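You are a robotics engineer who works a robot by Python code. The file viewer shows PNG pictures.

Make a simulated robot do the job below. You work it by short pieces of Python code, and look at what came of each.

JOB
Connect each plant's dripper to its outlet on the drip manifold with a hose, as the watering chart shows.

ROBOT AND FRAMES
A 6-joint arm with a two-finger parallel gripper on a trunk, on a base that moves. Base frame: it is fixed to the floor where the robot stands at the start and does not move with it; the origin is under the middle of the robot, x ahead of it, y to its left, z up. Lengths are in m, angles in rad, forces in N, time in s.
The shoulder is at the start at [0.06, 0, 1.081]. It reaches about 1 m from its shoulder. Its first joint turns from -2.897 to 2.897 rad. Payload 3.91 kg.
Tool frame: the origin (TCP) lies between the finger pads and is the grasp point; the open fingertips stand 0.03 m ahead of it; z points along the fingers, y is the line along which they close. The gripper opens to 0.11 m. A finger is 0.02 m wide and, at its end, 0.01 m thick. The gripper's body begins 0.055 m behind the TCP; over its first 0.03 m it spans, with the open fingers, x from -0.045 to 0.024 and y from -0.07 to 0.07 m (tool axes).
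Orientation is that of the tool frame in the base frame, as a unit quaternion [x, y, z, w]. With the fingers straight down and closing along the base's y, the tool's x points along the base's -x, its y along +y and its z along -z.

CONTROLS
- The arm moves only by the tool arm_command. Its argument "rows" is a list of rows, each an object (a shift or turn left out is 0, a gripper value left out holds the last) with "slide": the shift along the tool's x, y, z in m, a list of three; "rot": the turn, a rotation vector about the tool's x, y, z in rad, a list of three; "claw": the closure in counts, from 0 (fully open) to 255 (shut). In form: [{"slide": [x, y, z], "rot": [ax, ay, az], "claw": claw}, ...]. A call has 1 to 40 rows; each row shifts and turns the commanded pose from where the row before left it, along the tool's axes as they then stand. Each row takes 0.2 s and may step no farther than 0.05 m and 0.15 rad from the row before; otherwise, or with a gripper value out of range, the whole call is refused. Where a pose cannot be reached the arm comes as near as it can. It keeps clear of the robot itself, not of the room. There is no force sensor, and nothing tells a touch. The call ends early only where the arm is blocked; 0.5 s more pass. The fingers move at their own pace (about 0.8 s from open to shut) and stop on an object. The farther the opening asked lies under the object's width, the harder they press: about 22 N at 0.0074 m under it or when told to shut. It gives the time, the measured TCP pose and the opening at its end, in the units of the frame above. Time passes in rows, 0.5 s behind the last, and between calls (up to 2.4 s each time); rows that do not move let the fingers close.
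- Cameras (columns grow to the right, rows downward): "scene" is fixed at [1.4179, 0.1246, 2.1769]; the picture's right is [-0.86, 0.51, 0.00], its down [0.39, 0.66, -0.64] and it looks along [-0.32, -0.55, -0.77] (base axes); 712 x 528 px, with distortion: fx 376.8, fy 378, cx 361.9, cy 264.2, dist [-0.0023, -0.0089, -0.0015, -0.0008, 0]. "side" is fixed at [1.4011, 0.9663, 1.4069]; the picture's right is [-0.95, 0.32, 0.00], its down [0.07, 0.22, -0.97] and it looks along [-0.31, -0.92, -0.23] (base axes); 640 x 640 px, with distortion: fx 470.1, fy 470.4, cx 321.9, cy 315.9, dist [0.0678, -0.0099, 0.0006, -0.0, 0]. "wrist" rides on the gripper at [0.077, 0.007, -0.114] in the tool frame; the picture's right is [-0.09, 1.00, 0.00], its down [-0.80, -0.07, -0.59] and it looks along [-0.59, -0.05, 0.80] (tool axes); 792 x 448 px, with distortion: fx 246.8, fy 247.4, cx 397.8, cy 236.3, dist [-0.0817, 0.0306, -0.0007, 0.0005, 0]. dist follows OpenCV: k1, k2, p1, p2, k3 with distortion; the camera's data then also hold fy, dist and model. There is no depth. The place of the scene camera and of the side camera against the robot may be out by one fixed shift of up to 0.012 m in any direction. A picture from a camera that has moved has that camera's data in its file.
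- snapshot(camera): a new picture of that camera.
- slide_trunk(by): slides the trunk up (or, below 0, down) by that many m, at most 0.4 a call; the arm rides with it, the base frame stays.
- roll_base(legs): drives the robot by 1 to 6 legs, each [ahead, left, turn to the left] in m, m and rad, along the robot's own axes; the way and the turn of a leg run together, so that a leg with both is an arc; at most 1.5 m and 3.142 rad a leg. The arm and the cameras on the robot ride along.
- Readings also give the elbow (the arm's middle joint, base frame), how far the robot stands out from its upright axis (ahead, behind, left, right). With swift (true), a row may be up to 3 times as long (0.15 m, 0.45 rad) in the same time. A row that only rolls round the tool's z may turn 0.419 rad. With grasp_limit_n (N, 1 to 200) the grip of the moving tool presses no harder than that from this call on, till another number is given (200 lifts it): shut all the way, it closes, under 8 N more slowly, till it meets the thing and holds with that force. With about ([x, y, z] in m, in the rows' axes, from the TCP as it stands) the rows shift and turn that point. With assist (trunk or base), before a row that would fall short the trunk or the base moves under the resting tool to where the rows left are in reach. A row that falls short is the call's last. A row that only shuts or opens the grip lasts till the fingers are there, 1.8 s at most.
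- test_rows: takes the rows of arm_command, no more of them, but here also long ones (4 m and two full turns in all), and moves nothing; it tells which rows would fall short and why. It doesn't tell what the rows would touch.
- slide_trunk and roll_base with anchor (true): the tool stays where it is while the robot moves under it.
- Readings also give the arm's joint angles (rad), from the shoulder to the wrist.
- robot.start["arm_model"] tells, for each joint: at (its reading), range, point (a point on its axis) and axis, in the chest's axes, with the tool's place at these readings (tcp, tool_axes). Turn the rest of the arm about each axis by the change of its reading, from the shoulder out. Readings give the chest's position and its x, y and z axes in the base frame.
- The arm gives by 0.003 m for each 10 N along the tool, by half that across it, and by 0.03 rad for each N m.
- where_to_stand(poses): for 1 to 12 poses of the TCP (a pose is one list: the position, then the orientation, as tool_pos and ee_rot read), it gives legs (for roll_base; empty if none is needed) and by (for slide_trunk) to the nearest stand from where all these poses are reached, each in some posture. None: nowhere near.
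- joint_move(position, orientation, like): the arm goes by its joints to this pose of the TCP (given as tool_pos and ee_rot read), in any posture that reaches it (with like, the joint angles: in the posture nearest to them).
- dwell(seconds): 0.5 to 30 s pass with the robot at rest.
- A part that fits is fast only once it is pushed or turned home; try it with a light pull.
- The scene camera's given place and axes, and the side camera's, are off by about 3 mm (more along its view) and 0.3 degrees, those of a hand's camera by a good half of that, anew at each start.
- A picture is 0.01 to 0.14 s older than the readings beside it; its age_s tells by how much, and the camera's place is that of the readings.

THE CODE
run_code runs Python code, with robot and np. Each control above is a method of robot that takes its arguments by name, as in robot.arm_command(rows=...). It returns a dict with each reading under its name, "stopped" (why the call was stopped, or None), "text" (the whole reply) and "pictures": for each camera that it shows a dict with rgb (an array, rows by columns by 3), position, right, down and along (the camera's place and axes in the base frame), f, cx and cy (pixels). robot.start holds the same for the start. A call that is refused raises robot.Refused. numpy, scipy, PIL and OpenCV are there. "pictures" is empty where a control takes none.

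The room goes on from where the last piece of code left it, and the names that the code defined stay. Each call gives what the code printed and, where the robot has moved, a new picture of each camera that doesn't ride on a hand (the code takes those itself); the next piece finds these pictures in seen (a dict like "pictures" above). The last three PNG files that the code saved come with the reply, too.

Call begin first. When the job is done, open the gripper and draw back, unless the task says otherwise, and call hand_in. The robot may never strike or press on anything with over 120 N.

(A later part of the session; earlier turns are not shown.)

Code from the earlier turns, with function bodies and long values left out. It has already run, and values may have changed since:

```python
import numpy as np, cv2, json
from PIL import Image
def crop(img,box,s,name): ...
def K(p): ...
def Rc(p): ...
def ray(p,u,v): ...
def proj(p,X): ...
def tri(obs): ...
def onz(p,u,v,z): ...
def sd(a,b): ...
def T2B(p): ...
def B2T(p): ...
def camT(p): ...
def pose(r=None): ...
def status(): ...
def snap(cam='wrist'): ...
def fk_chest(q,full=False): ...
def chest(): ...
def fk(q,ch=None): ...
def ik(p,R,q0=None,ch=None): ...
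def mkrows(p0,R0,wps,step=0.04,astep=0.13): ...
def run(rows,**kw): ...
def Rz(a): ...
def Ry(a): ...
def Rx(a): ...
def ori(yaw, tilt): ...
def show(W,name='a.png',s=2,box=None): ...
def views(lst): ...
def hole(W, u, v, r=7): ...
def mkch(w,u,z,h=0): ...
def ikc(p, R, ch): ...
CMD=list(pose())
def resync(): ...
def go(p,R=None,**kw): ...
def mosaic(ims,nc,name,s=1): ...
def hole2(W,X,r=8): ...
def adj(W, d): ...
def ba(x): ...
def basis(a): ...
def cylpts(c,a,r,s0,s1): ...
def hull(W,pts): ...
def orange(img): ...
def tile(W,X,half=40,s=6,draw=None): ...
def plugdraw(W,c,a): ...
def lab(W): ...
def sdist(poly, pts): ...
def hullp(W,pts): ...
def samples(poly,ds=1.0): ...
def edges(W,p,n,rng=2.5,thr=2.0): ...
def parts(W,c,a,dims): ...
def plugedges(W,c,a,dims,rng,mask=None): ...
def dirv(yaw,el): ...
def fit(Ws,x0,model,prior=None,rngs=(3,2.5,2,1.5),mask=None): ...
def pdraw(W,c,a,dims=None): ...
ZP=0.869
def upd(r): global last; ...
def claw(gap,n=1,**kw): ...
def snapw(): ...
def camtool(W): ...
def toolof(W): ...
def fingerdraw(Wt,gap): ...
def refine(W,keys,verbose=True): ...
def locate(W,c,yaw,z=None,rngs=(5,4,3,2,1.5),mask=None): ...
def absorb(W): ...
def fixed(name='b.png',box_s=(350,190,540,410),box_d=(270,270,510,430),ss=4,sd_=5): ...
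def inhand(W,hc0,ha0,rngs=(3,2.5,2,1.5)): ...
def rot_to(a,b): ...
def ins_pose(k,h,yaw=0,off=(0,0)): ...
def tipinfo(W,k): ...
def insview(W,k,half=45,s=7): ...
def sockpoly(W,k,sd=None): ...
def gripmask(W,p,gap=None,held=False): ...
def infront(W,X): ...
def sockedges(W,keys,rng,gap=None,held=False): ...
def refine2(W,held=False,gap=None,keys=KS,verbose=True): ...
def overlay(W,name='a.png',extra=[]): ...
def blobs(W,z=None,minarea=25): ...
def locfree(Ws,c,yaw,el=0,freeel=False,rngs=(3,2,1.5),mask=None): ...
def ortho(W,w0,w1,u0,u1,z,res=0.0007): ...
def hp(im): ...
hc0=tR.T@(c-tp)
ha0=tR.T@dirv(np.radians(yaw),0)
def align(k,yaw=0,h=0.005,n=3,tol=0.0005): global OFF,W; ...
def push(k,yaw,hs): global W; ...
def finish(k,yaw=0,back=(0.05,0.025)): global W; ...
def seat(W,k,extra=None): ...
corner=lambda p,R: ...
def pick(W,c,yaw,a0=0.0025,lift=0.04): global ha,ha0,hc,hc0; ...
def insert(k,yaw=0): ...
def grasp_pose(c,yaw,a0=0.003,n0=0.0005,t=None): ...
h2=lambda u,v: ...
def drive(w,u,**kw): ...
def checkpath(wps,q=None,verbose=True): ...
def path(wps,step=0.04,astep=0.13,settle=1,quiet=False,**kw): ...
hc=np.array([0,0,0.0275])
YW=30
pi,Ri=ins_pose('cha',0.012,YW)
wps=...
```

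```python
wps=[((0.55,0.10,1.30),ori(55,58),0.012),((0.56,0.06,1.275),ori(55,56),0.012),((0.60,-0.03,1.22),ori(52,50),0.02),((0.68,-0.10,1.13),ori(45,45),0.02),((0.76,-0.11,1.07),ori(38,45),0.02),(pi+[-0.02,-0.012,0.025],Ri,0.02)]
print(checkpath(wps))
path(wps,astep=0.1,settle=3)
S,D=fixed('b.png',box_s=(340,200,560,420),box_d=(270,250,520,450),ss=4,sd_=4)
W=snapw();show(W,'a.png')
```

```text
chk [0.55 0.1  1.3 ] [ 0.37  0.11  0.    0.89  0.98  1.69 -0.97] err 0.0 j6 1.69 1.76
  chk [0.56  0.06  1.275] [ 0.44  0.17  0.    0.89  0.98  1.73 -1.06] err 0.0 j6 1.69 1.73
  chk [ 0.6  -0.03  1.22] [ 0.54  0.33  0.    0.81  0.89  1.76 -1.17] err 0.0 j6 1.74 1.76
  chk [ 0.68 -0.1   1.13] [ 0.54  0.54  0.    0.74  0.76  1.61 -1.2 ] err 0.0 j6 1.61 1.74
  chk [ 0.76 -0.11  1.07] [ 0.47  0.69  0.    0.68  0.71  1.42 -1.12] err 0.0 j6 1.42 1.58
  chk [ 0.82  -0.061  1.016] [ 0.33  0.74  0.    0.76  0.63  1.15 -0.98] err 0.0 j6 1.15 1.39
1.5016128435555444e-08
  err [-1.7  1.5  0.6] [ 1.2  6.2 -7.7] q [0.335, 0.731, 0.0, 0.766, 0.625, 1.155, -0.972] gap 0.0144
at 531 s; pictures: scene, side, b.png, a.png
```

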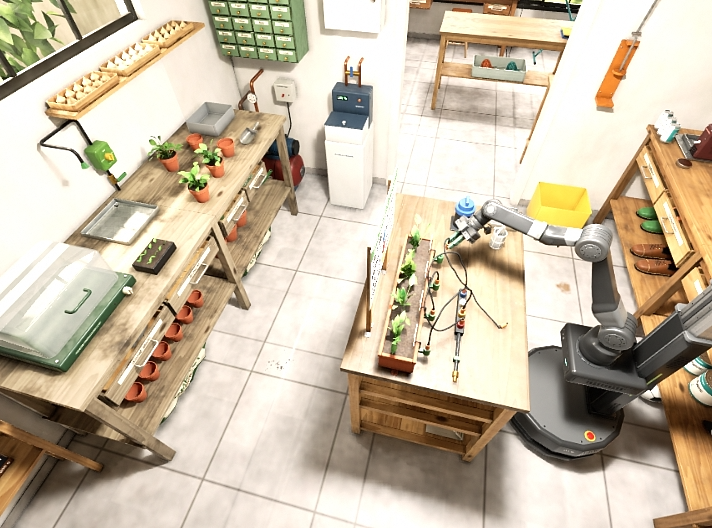

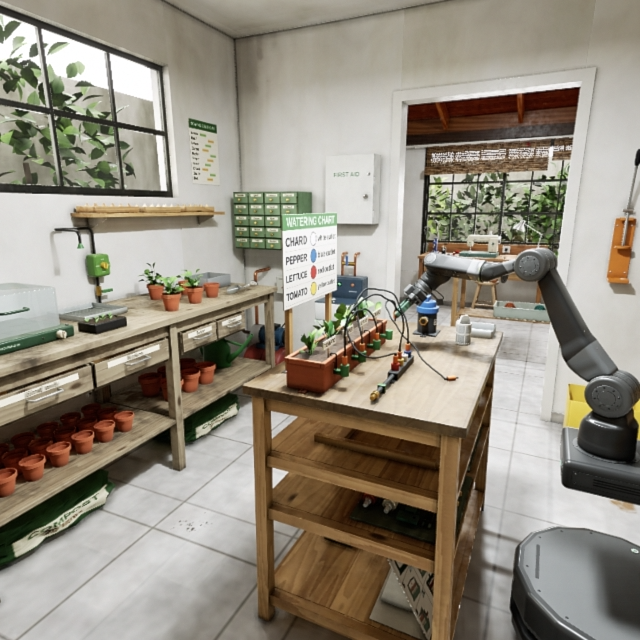

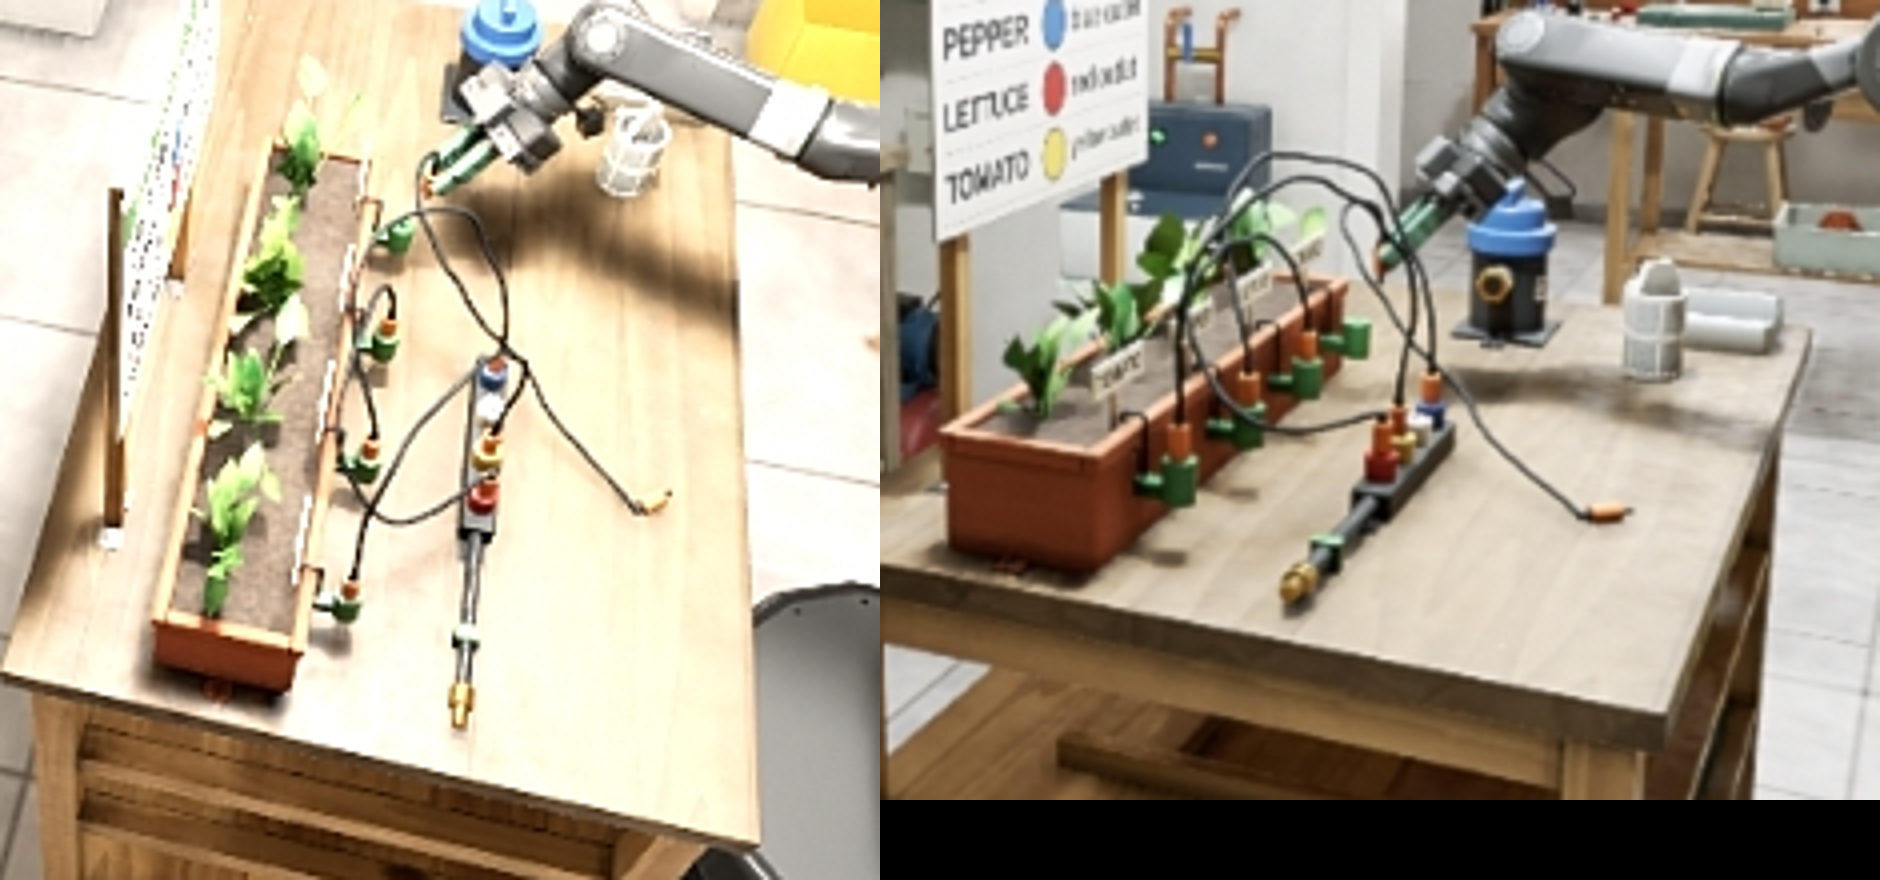

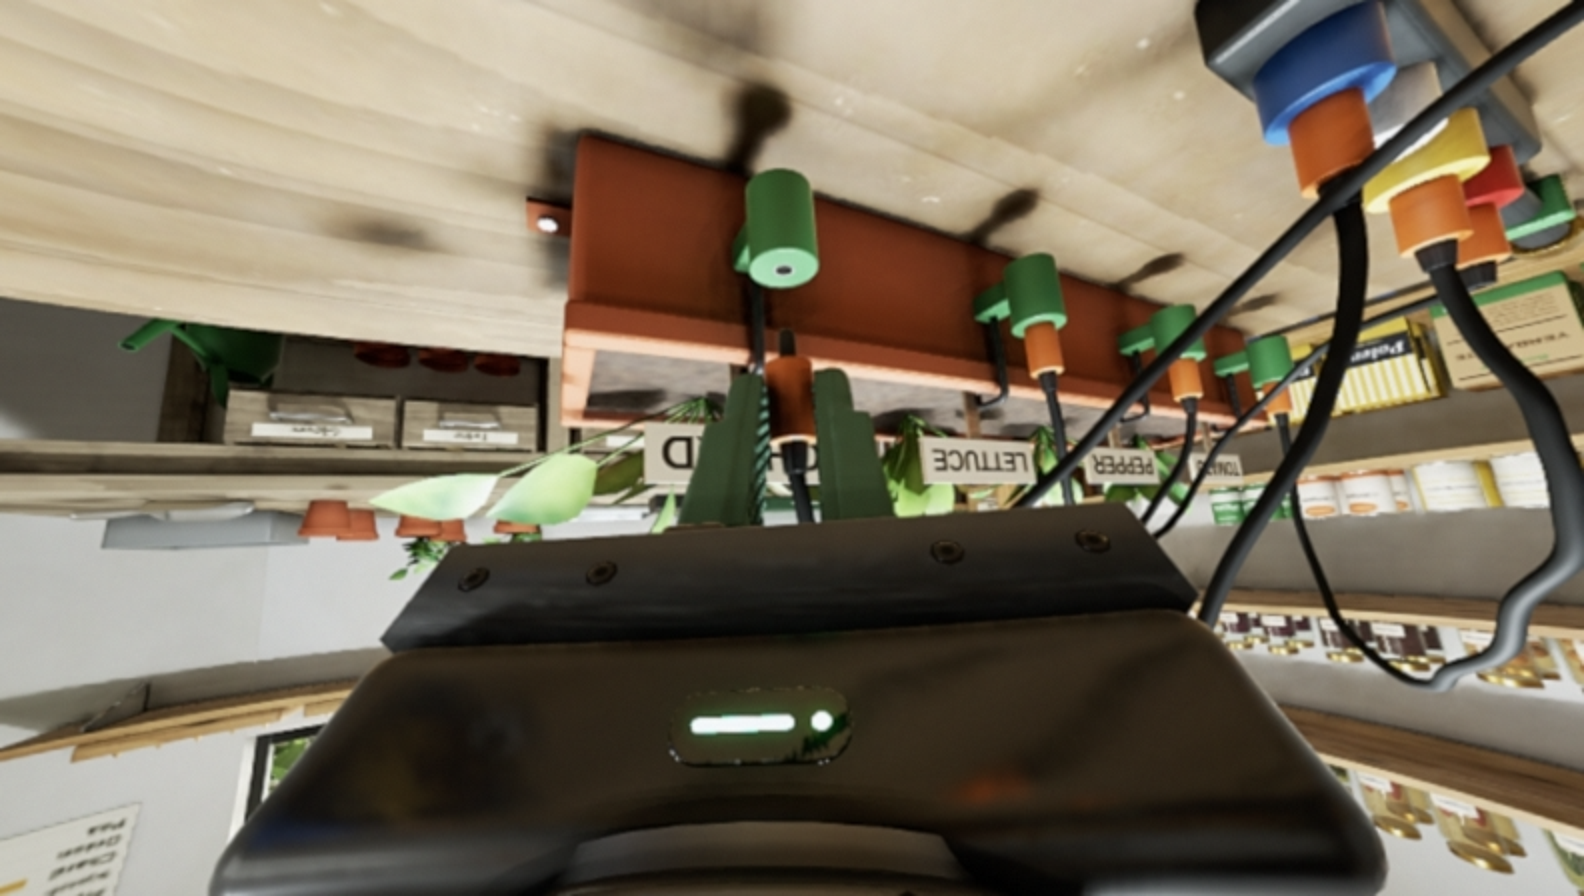

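```python
k='cha'
h1,_=inhand(W,hc0,ha0);hc=(hc+h1)/2
W=refine2(snapw(),True);tipinfo(W,k);absorb(W)
go(*ins_pose(k,0.012,YW),step=0.012,settle=3)
W=refine2(snapw(),True);tipinfo(W,k);absorb(W)
t=align(k,YW,n=2,tol=0.0008)
mosaic([insview(W,k,35,5)],1,'a.png')
if np.linalg.norm(t[:2])<0.0011: t=insert(k,YW)
```

```text
inhand [-0.9 -0.4 26.3] shift [ 0.32 -0.36] rms 0.36
  refine2 {'blue': 104, 'wh': 66, 'yel': 64, 'red': 58, 'cha': 111, 'let': 67, 'pep': 49, 'tom': 46} [-1.2  0.7  0.7 -1.4  0.3 -0.2] med 0.31
  tip-hole mm [-20.01 -10.62  36.13] axis [-0.006  0.002 -1.   ]
  err [-1.2  0.3 -0.6] [-4.6  0.5  6.5] q [0.311, 0.777, 0.0, 0.757, 0.628, 1.108, -0.988] gap 0.0144
  refine2 {'blue': 117, 'wh': 39, 'yel': 19, 'red': 14, 'cha': 128, 'let': 71, 'pep': 53, 'tom': 51} [-0.7 -0.   0.1 -0.1  0.4 -2.9] med 0.24
  tip-hole mm [-0.44 -0.49 11.96] axis [ 0.002 -0.006 -1.   ]
  refine2 {'blue': 105, 'wh': 37, 'cha': 120, 'let': 70, 'pep': 54, 'tom': 48} [-1.4 -0.6  0.7 -0.1 -0.3 -2.8] med 0.23
  tip-hole mm [ 0.23 -1.02  5.2 ] axis [-0.001  0.003 -1.   ]
  refine2 {'blue': 121, 'wh': 37, 'cha': 119, 'let': 70, 'pep': 54, 'tom': 48} [-0.7  0.4  1.5 -1.2  0.9 -2.2] med 0.24
  tip-hole mm [-0.33 -0.12  5.19] axis [-0.001  0.003 -1.   ]
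h -0.004 gap 0.0144  tip-hole mm [-0.28 -0.15 -2.53] axis [ 0.003  0.005 -1.   ]
h -0.01 gap 0.0144  tip-hole mm [-0.01 -0.06 -6.09] axis [ 0.006  0.006 -1.   ]
h -0.016 gap 0.0144  tip-hole mm [  0.04   0.03 -11.49] axis [ 0.007  0.005 -1.   ]
h -0.0195 gap 0.0144  tip-hole mm [ -0.08   0.05 -11.55] axis [ 0.012  0.006 -1.   ]
at 541 s; pictures: scene, side, a.png, b.png
```

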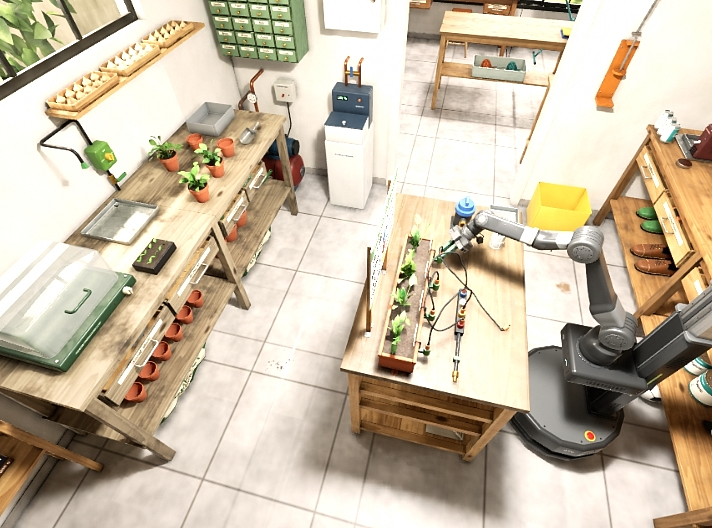

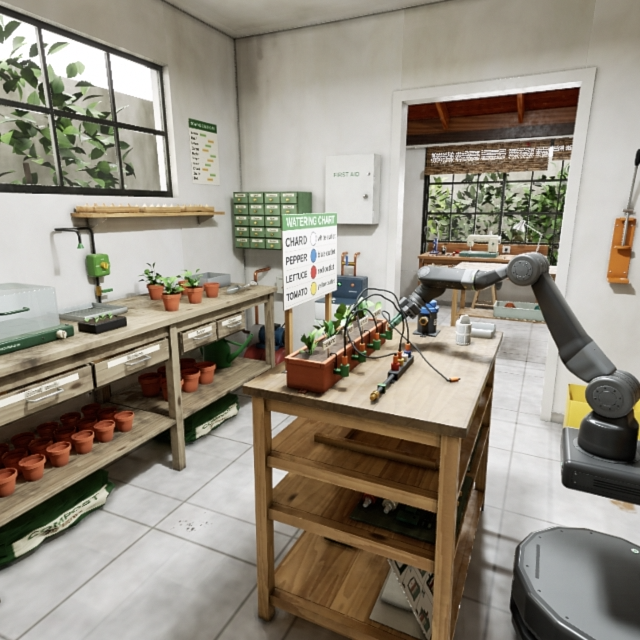

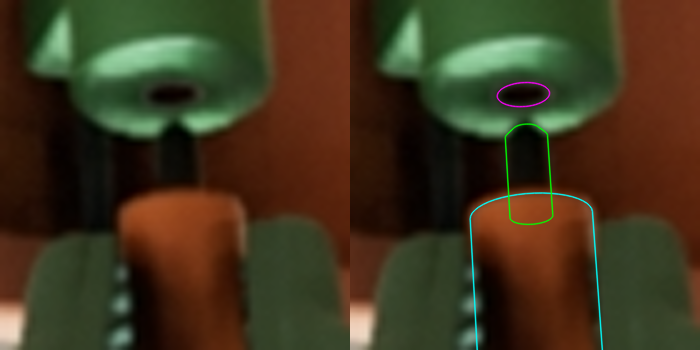

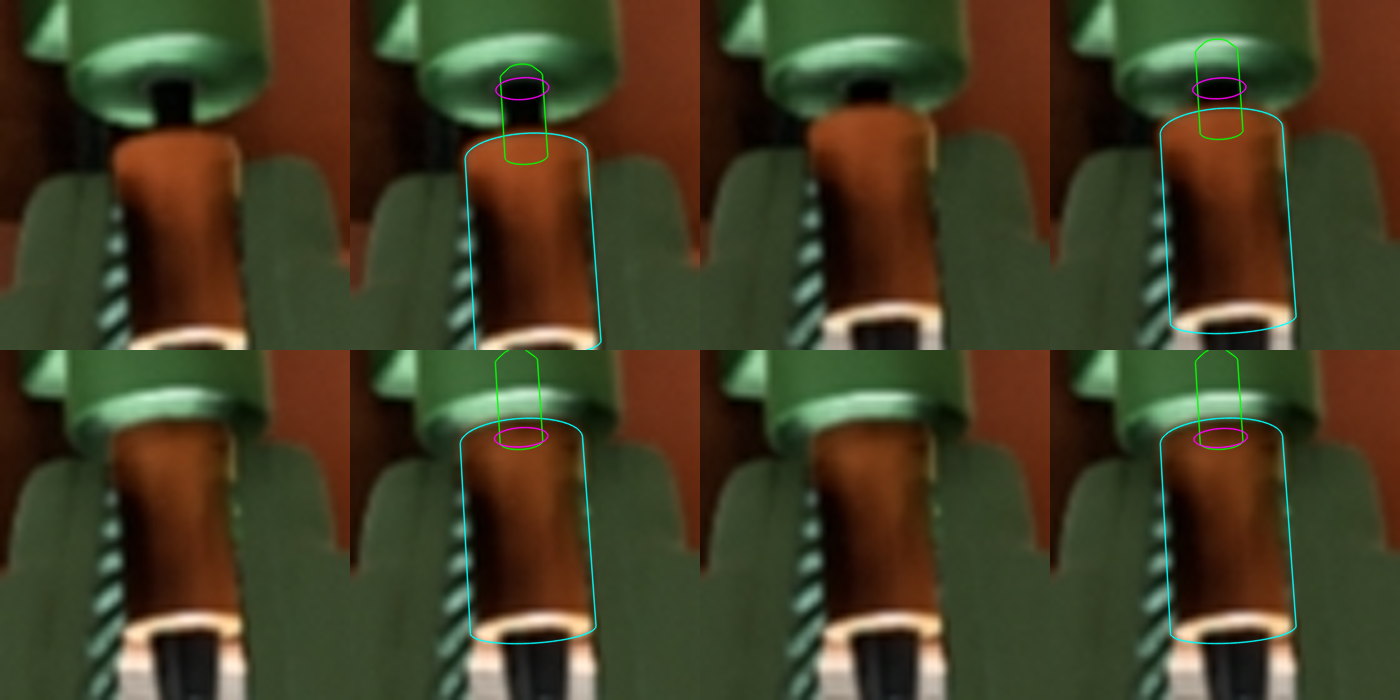

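```python
push(k,YW,[-0.021])
finish(k,YW,back=(0.04,0.025))
S,D=fixed('b.png',box_s=(340,200,560,420),box_d=(270,250,520,450),ss=4,sd_=4)
```

```text
h -0.021 gap 0.0144  tip-hole mm [ -0.03   0.09 -11.66] axis [ 0.017  0.008 -1.   ]
h -0.009 gap 0.0144  tip-hole mm [ -0.31  -0.19 -11.38] axis [-0.007  0.005 -1.   ]
  claw 185 gap 0.0302
  err [-1.7  1.1 -0.9] [ 3.5  8.  -4.4] q [0.36, 0.719, 0.0, 0.852, 0.658, 1.112, -1.044] gap 0.0302
  refine2 {'blue': 95, 'wh': 60, 'yel': 43, 'red': 40, 'cha': 87, 'let': 60, 'pep': 46, 'tom': 43} [-1.3  0.5  0.1 -1.5  0.9 -2.3] med 0.29
at 547 s; pictures: scene, side, a.png, b.png
```

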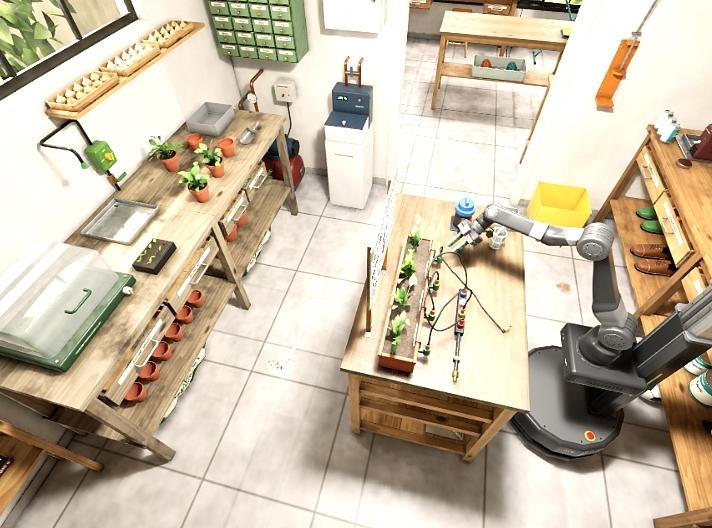

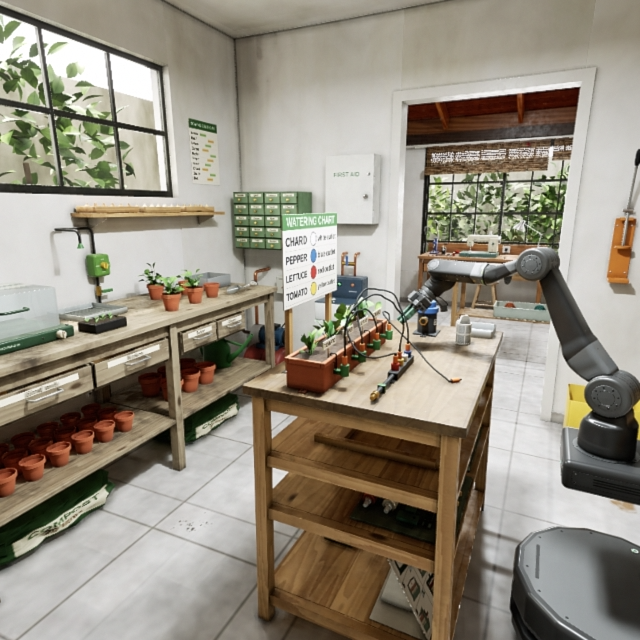

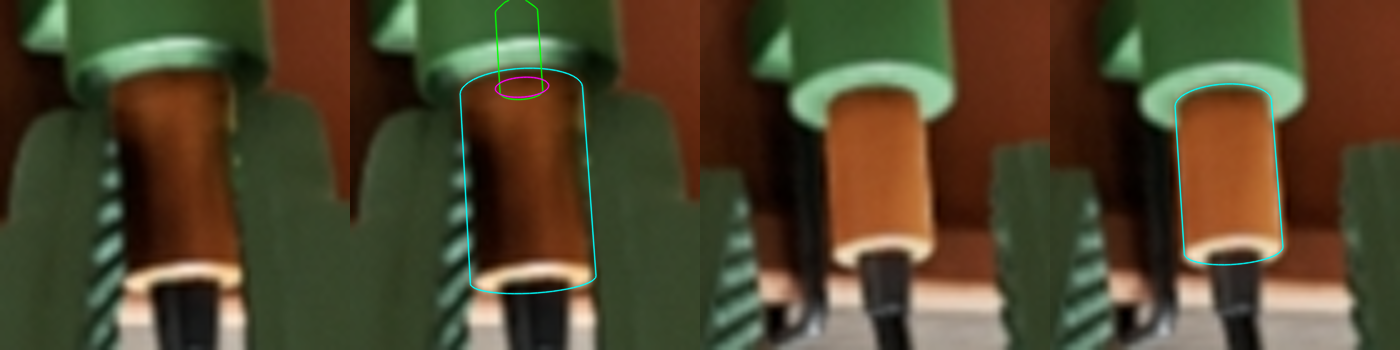

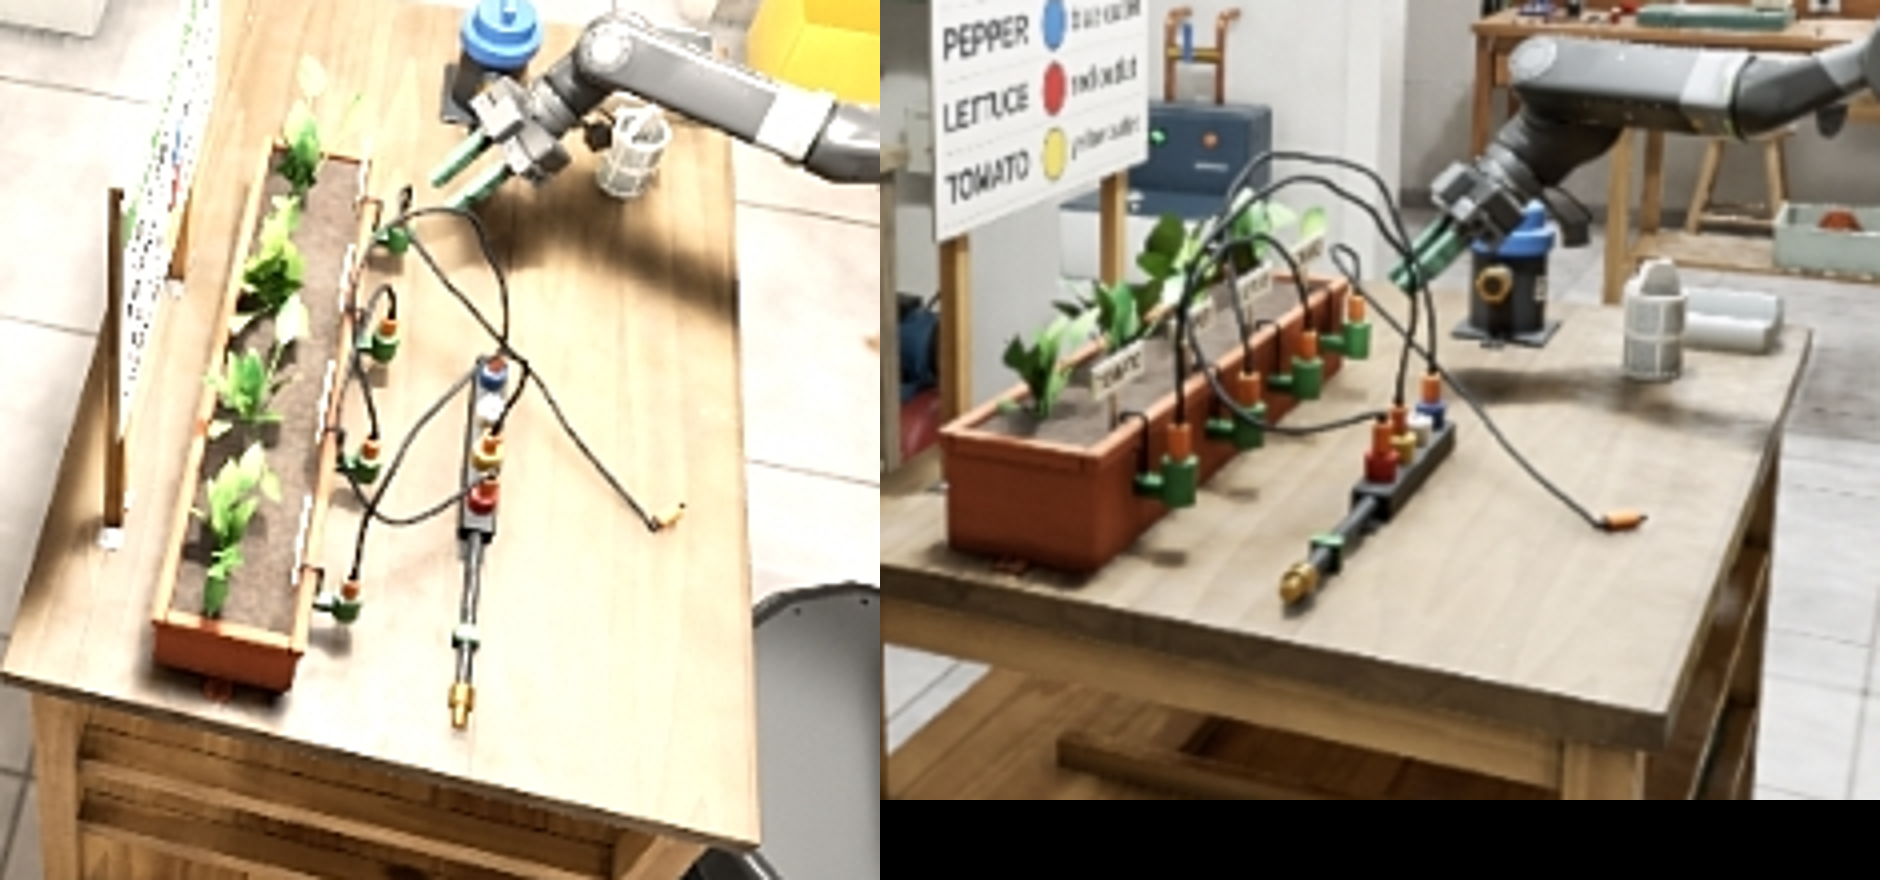

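```python
wps=[((0.74,-0.10,1.04),ori(30,42),0.02),((0.62,-0.04,1.07),ori(30,25),0.03),((0.56,0.14,1.04),ori(35,5),0.03),((0.555,0.25,0.97),ori(35,0),0.03)]
print(checkpath(wps+[((0.555,0.255,0.893),ori(35,0)),((0.57,0.28,0.90),ori(-80,0))]))
```

```text
chk [ 0.74 -0.1   1.04] [ 0.44  0.61  0.    0.89  0.62  1.24 -1.05] err 0.0 j6 1.12 1.24
  chk [ 0.62 -0.04  1.07] [ 0.32  0.34  0.    1.14  0.33  1.38 -0.87] err 0.0 j6 1.25 1.38
  chk [0.56 0.14 1.04] [-0.18  0.23  0.    1.35  0.04  1.48 -0.44] err 0.0 j6 1.38 1.48
  chk [0.555 0.25  0.97 ] [-0.44  0.34  0.    1.43 -0.    1.38 -0.17] err 0.0 j6 1.38 1.46
  chk [0.555 0.255 0.893] [-0.45  0.42  0.    1.56 -0.    1.17 -0.16] err 0.0 j6 1.17 1.35
  chk [0.57 0.28 0.9 ] [-0.49  0.45  0.    1.48 -0.    1.21  1.88] err 0.0 j6 1.17 1.21
1.5556847352689493e-08
at 547 s; pictures: none, as the robot has not moved
```

```python
path(wps,settle=3)
W=snapw();show(W,'a.png');print(blobs(W))
```

```text
err [0.3 2.3 1.4] [-1.3  1.5 -7. ] q [-0.445, 0.335, 0.0, 1.422, 0.0, 1.388, -0.166] gap 0.0302
[(array([0.4784, 0.1727, 0.869 ]), np.int32(38)), (array([0.4789, 0.2275, 0.869 ]), np.int32(63)), (array([0.5173, 0.245 , 0.869 ]), np.int32(31)), (array([0.5597, 0.221 , 0.869 ]), np.int32(564)), (array([ 0.8486, -0.0445,  0.869 ]), np.int32(91)), (array([ 0.9036, -0.0923,  0.869 ]), np.int32(213)), (array([0.8321, 0.0768, 0.869 ]), np.int32(279)), (array([0.9761, 0.0336, 0.869 ]), np.int32(1456)), (array([1.1161, 0.0002, 0.869 ]), np.int32(1231)), (array([0.6173, 0.969 , 0.869 ]), np.int32(503)), (array([0.6433, 1.0957, 0.869 ]), np.int32(162)), (array([ 1.3626, -0.1083,  0.869 ]), np.int32(642)), (array([ 1.7873, -0.186 ,  0.869 ]), np.int32(128))]
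at 552 s; pictures: scene, side, a.png
```

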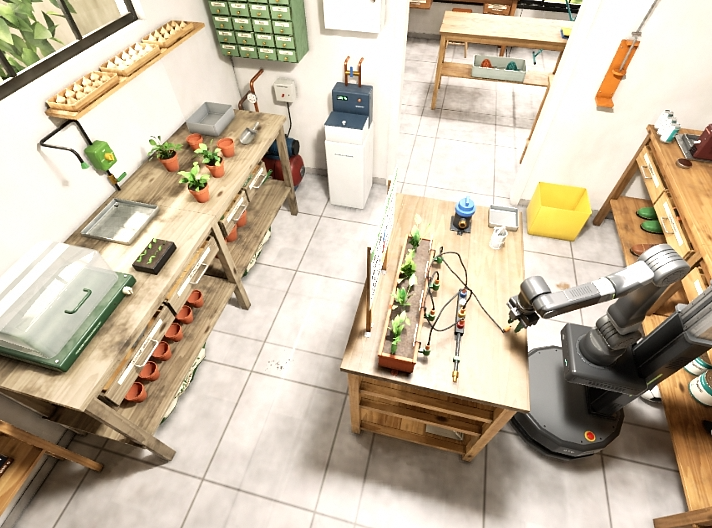

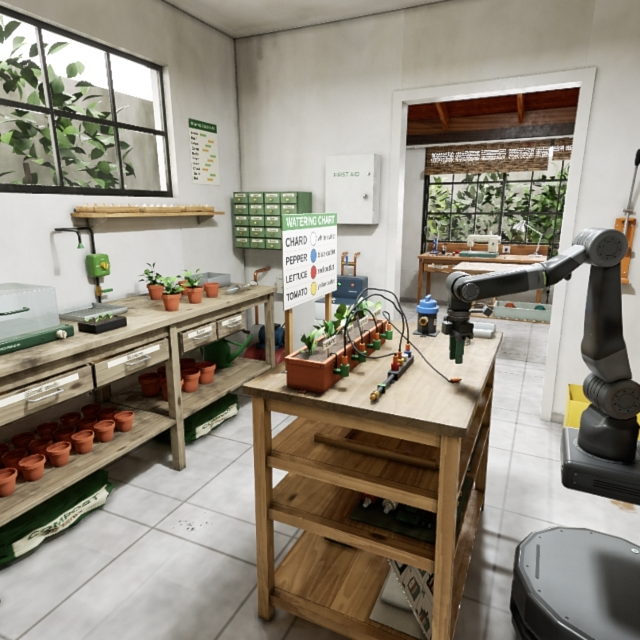

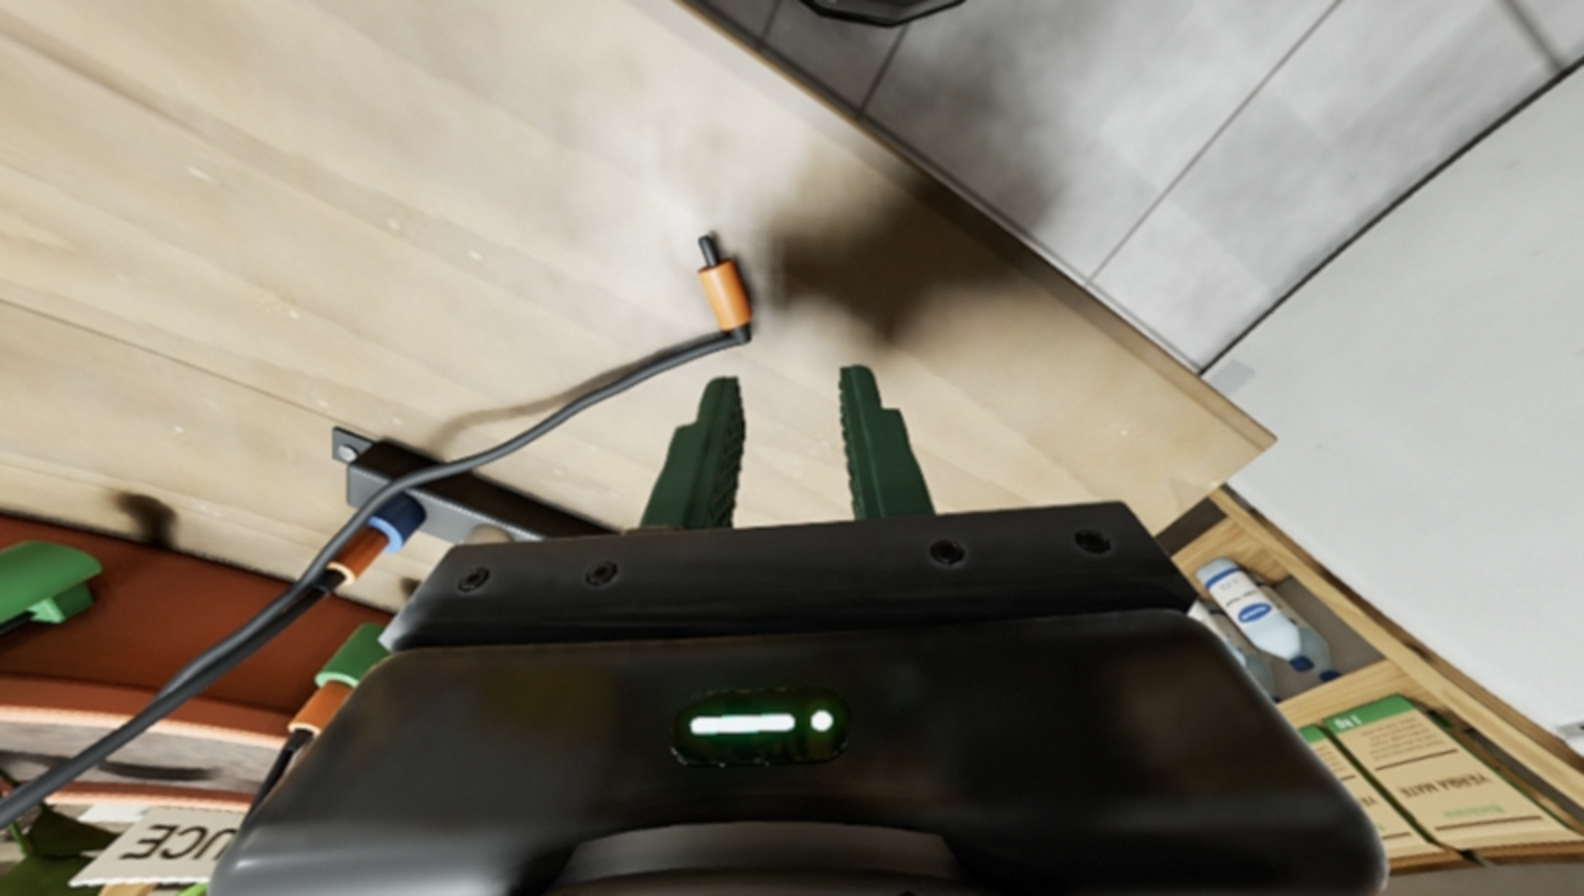

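```python
c,yaw=locate(W,np.array([0.553,0.222,ZP]),-132,rngs=(10,8,5,4,3,2,1.5))
tl=[tile(W,c,40,5,pdraw(W,c,dirv(np.radians(yaw),0)))]
absorb(W)
a=dirv(np.radians(yaw),0)
go(c+a*0.002+[0,0,0.05],ori(yaw+180,0),step=0.015,settle=3)
W=snapw();c,yaw=locate(W,c,yaw);tl.append(tile(W,c,40,5,pdraw(W,c,dirv(np.radians(yaw),0))));absorb(W)
mosaic(tl,4,'a.png')
```

```text
plug [0.5594 0.2205 0.869 ] yaw -132.7 rms 0.48
  err [-0.2 -2.  -1.5] [1.4 1.4 1.2] q [-0.368, 0.37, 0.0, 1.536, 0.0, 1.237, -0.464] gap 0.0302
  plug [0.5576 0.2208 0.869 ] yaw -132.5 rms 0.42
at 554 s; pictures: scene, side, a.png
```

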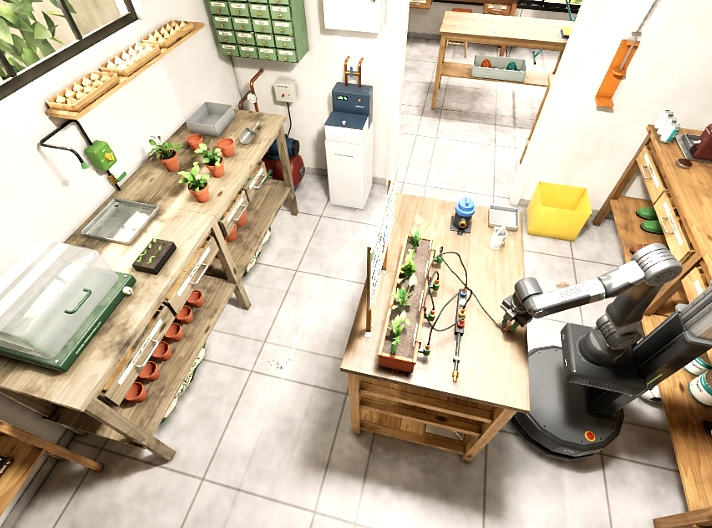

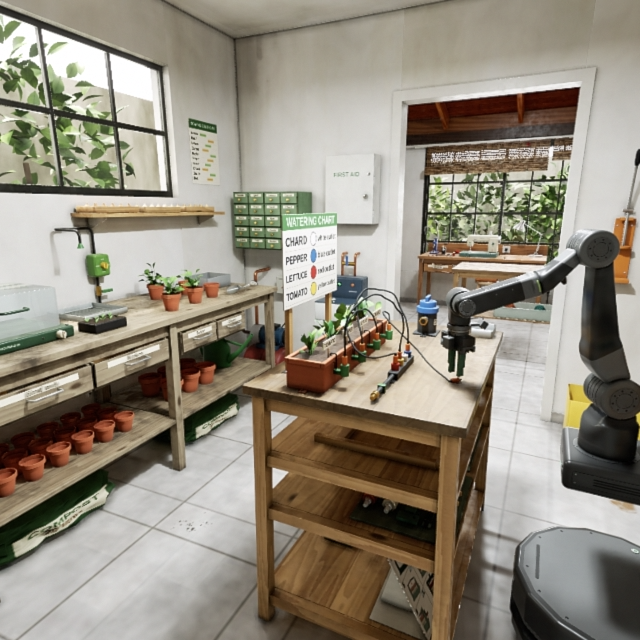

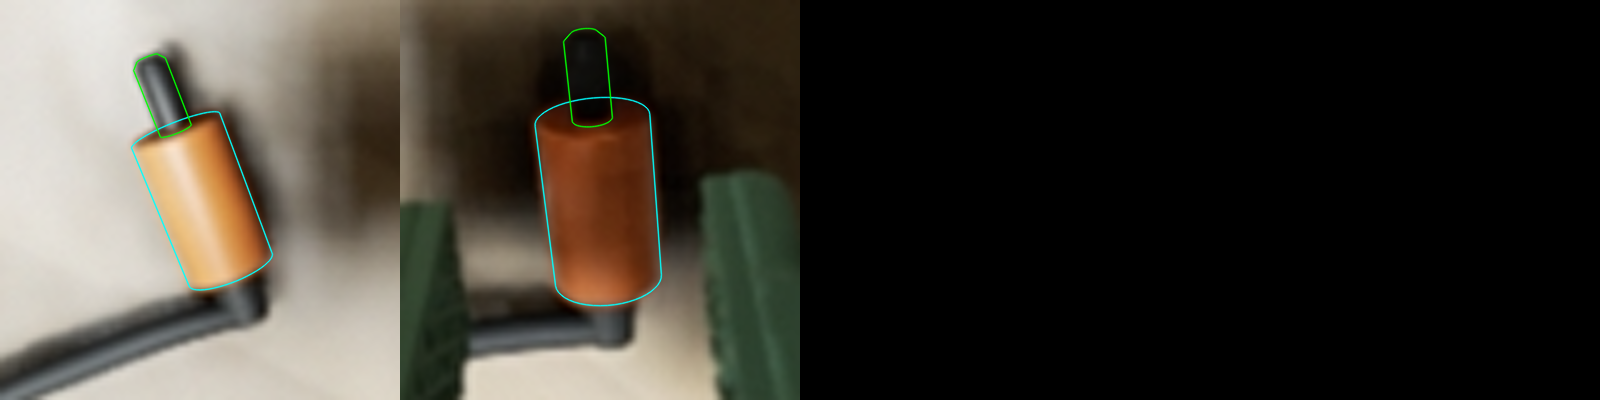

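```python
a=dirv(np.radians(yaw),0)
go(c+a*0.002+[0,0,0.0235],ori(yaw+180,0),step=0.008,settle=3)
claw(0.0,2)
go(CMD[0]+[0,0,0.006],step=0.003,settle=1)
ims=[snapw()['rgb']]
p0=CMD[0].copy();fer=p0-a*0.024
for yy in (yaw-35,yaw-70):
    go(fer+dirv(np.radians(yy),0)*0.024,ori(yy+180,0),step=0.01,astep=0.12,settle=2)
    ims.append(snapw()['rgb'])
Image.fromarray(np.vstack([i[:300] for i in ims])).resize((1188,1350)).save('a.png')
S,D=fixed('b.png',box_s=(420,240,560,370),box_d=(370,290,520,410),ss=6,sd_=6)
```

```text
err [0.5 0.8 0.2] [ 1.4  1.4 -3.5] q [-0.377, 0.398, 0.0, 1.58, 0.002, 1.164, -0.456] gap 0.0302
  claw 255 gap 0.0145
  err [0.7 0.4 0.5] [1.4 1.4 4.5] q [-0.375, 0.389, 0.0, 1.571, 0.0, 1.183, -0.466] gap 0.0145
  err [-0.6 -0.2  0.8] [3.5 1.9 6.5] q [-0.407, 0.375, 0.0, 1.587, 0.003, 1.176, 0.175] gap 0.0145
  err [-0.1 -0.6 -0.1] [9.1 5.8 5.3] q [-0.433, 0.391, 0.0, 1.566, 0.01, 1.185, 0.808] gap 0.0145
at 561 s; pictures: scene, side, a.png, b.png
```

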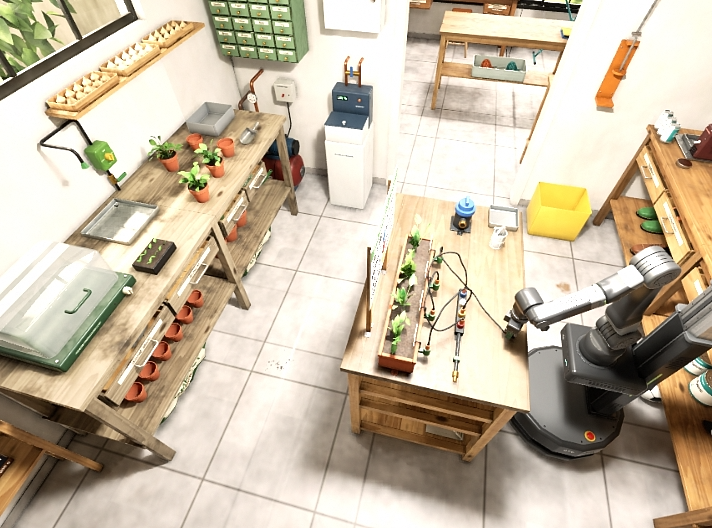

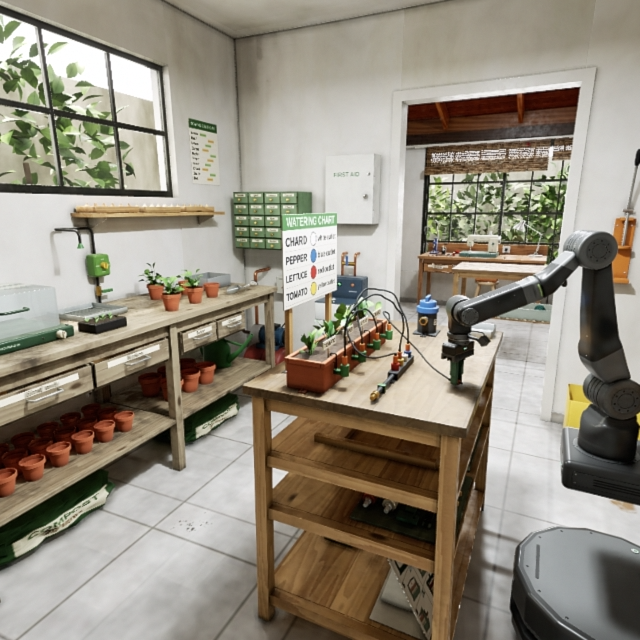

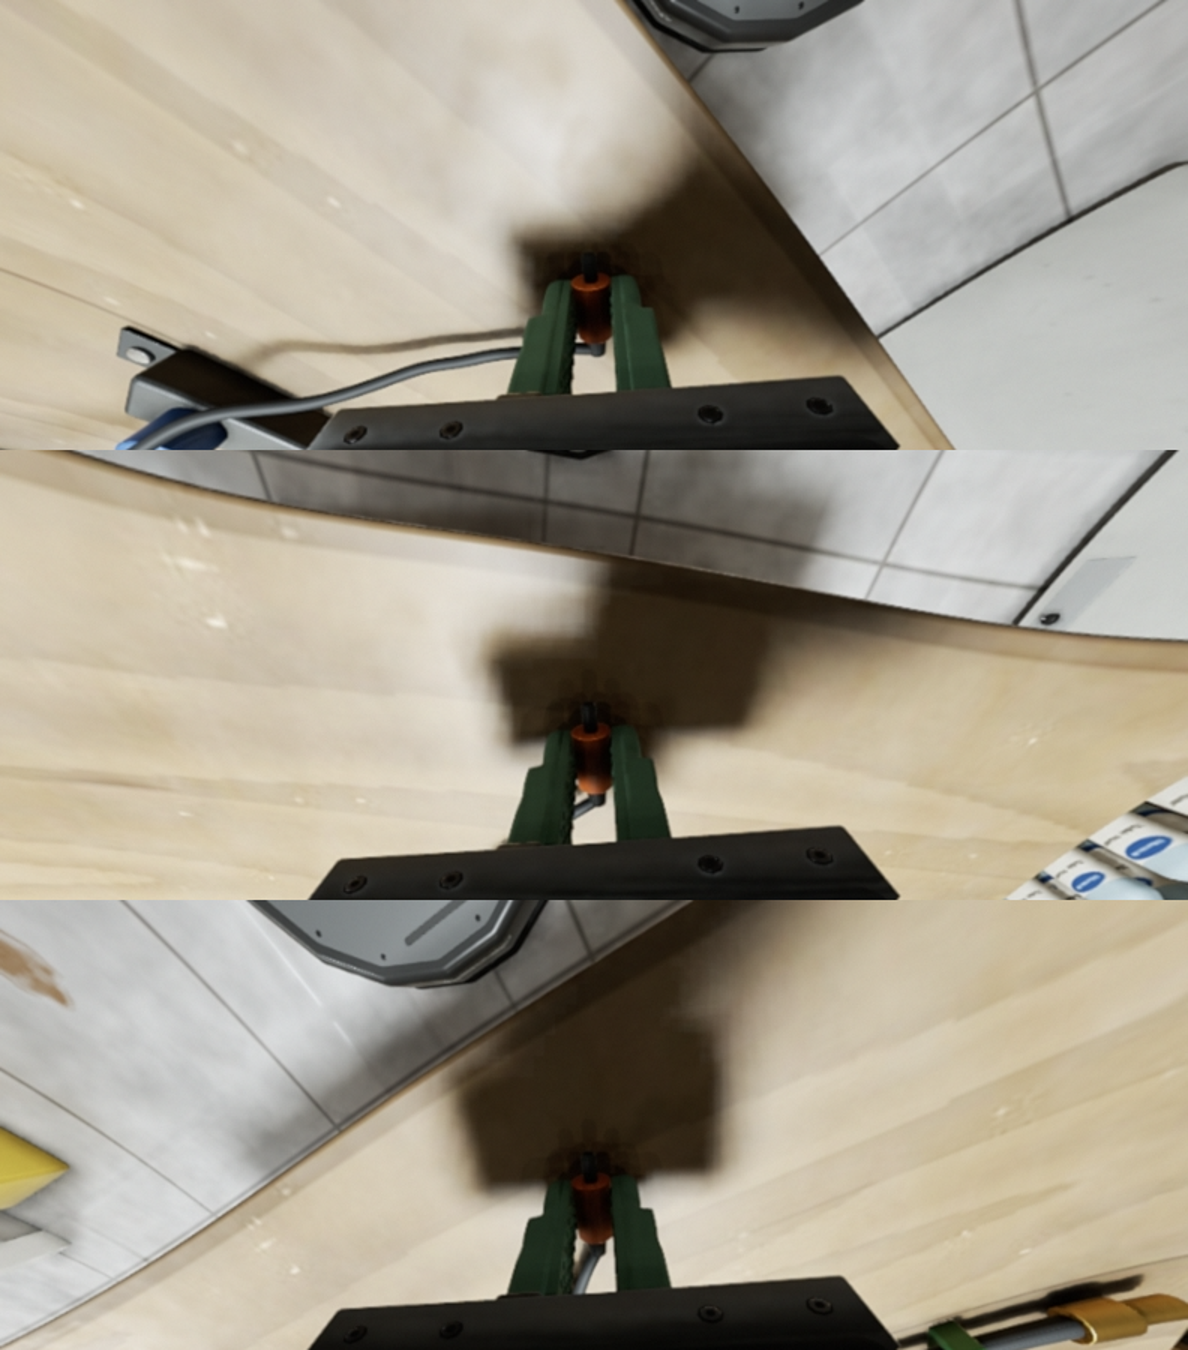

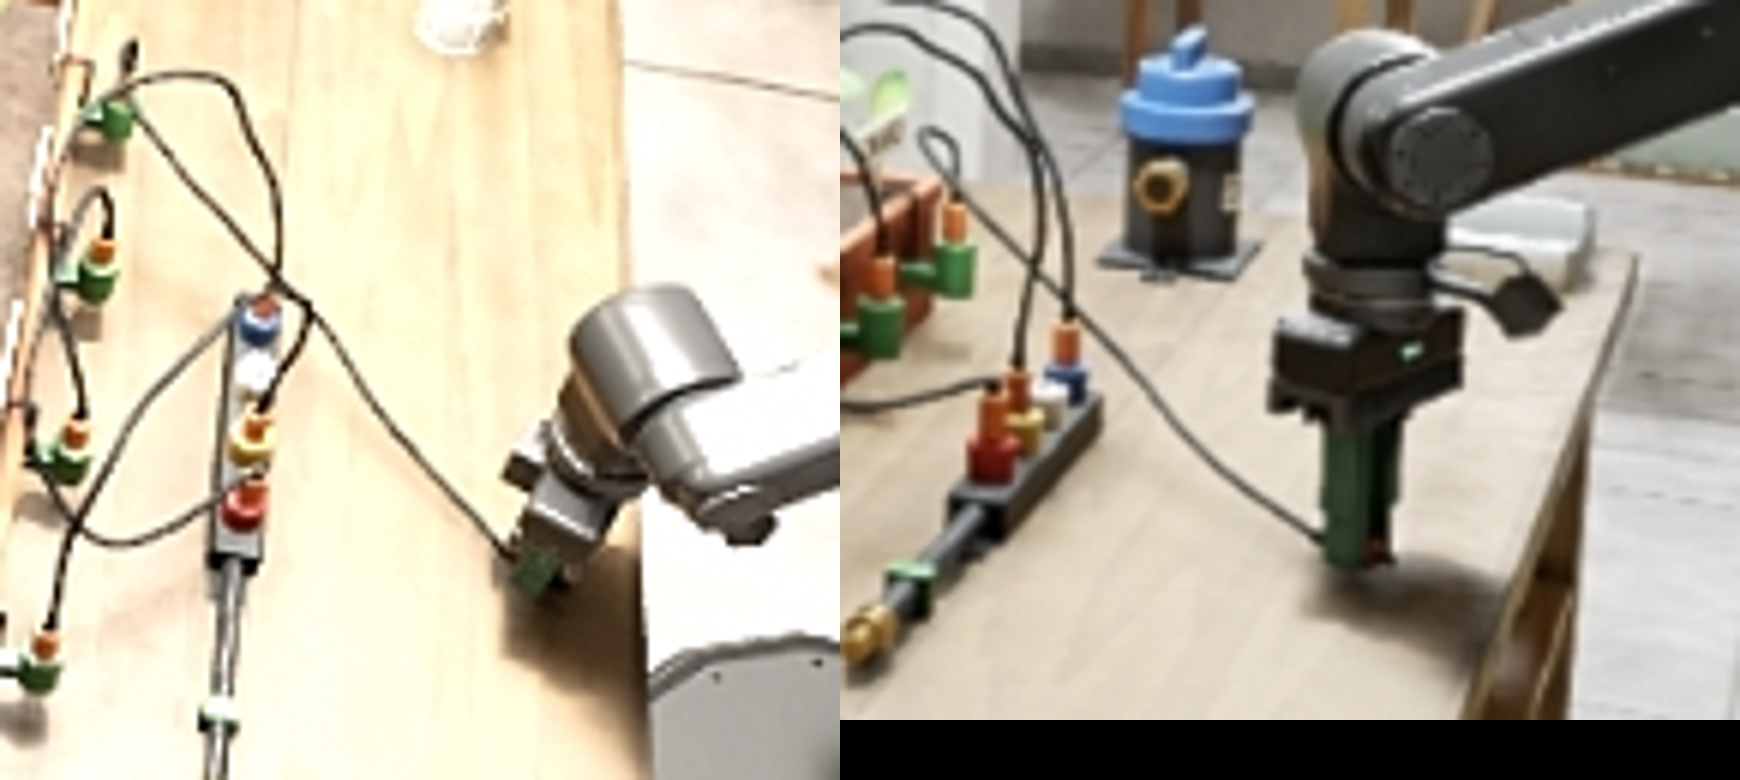

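```python
yy=103
pc=fer+dirv(np.radians(yy),0)*0.024+[0.004,0.002,0]
wps=[(pc,ori(yy-180,0),0.01),(pc-[0,0,0.0065],ori(yy-180,0),0.003)]
checkpath(wps);path(wps,astep=0.12,settle=2)
claw(0.03,2)
go(CMD[0]+[0,0,0.05],step=0.015,settle=2)
W=snapw();show(W,'a.png');print(pc)
c,yaw=locate(W,np.array([pc[0],pc[1]-0.002,ZP]),yy,rngs=(10,8,5,4,3,2,1.5))
p,R=grasp_pose(c,yaw)
hc=np.array([0,0,0.0275]);ha=np.array([0.7071,0,0.7071])
hov=p+[0,0,0.06]
wps=[(hov,R),(p,R),(p+[0,0,0.04],R),((0.585,0.24,1.0),ori(-70,-25)),((0.60,0.21,1.02),ori(-60,10)),((0.62,0.18,1.02),ori(-30,35)),((0.68,0.16,1.0),ori(0,45)),ins_pose('wh',0.012),ins_pose('wh',-0.02)]
print(checkpath(wps))
```

```text
chk [0.571 0.262 0.899] [-0.45  0.44  0.    1.5   0.    1.2   1.79] err 0.0 j6 1.18 1.2
  chk [0.571 0.262 0.892] [-0.45  0.45  0.    1.51  0.    1.18  1.79] err 0.0 j6 1.18 1.18
  err [0.3 1.7 0.9] [-0.6 -1.9  1.4] q [-0.452, 0.447, 0.0, 1.508, -0.002, 1.182, 1.789] gap 0.0145
  claw 185 gap 0.0297
  err [-1.3  0.4  1.9] [-0.6 -1.9  1.4] q [-0.452, 0.393, 0.0, 1.431, -0.002, 1.314, 1.787] gap 0.0297
[0.5712 0.2624 0.8986]
  plug [0.5642 0.2595 0.869 ] yaw 106.7 rms 0.61
  chk [0.569 0.242 0.951] [-0.06  0.48  0.    1.34  0.76  1.56  1.23] err 0.0 j6 1.32 1.56
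  chk [0.569 0.242 0.891] [-0.06  0.55  0.    1.41  0.76  1.45  1.12] err 0.0 j6 1.45 1.55
  chk [0.569 0.242 0.931] [-0.06  0.5   0.    1.37  0.76  1.52  1.19] err 0.0 j6 1.46 1.52
  chk [0.585 0.24  1.   ] [-0.2   0.41  0.    1.22  0.43  1.58  1.4 ] err 0.0 j6 1.53 1.58
  chk [0.6  0.21 1.02] [-0.39  0.36  0.    1.29 -0.17  1.47  1.45] err 0.0 j6 1.47 1.57
  chk [0.62 0.18 1.02] [-0.42  0.25  0.    1.6  -0.59  0.99  1.19] err 0.0 j6 0.99 1.42
  chk [0.68 0.16 1.  ] [-0.24  0.29  0.    1.65 -0.37  0.47  0.5 ] err 0.0 j6 0.47 0.92
  chk [0.722 0.16  0.967] [-0.22  0.41  0.    1.59 -0.39  0.4   0.52] err 0.0 j6 0.4 0.46
  chk [0.722 0.16  0.935] [-0.21  0.45  0.    1.65 -0.51  0.3   0.64] err 0.0 j6 0.3 0.38
1.8759273433634527e-08
at 567 s; pictures: scene, side, a.png
```

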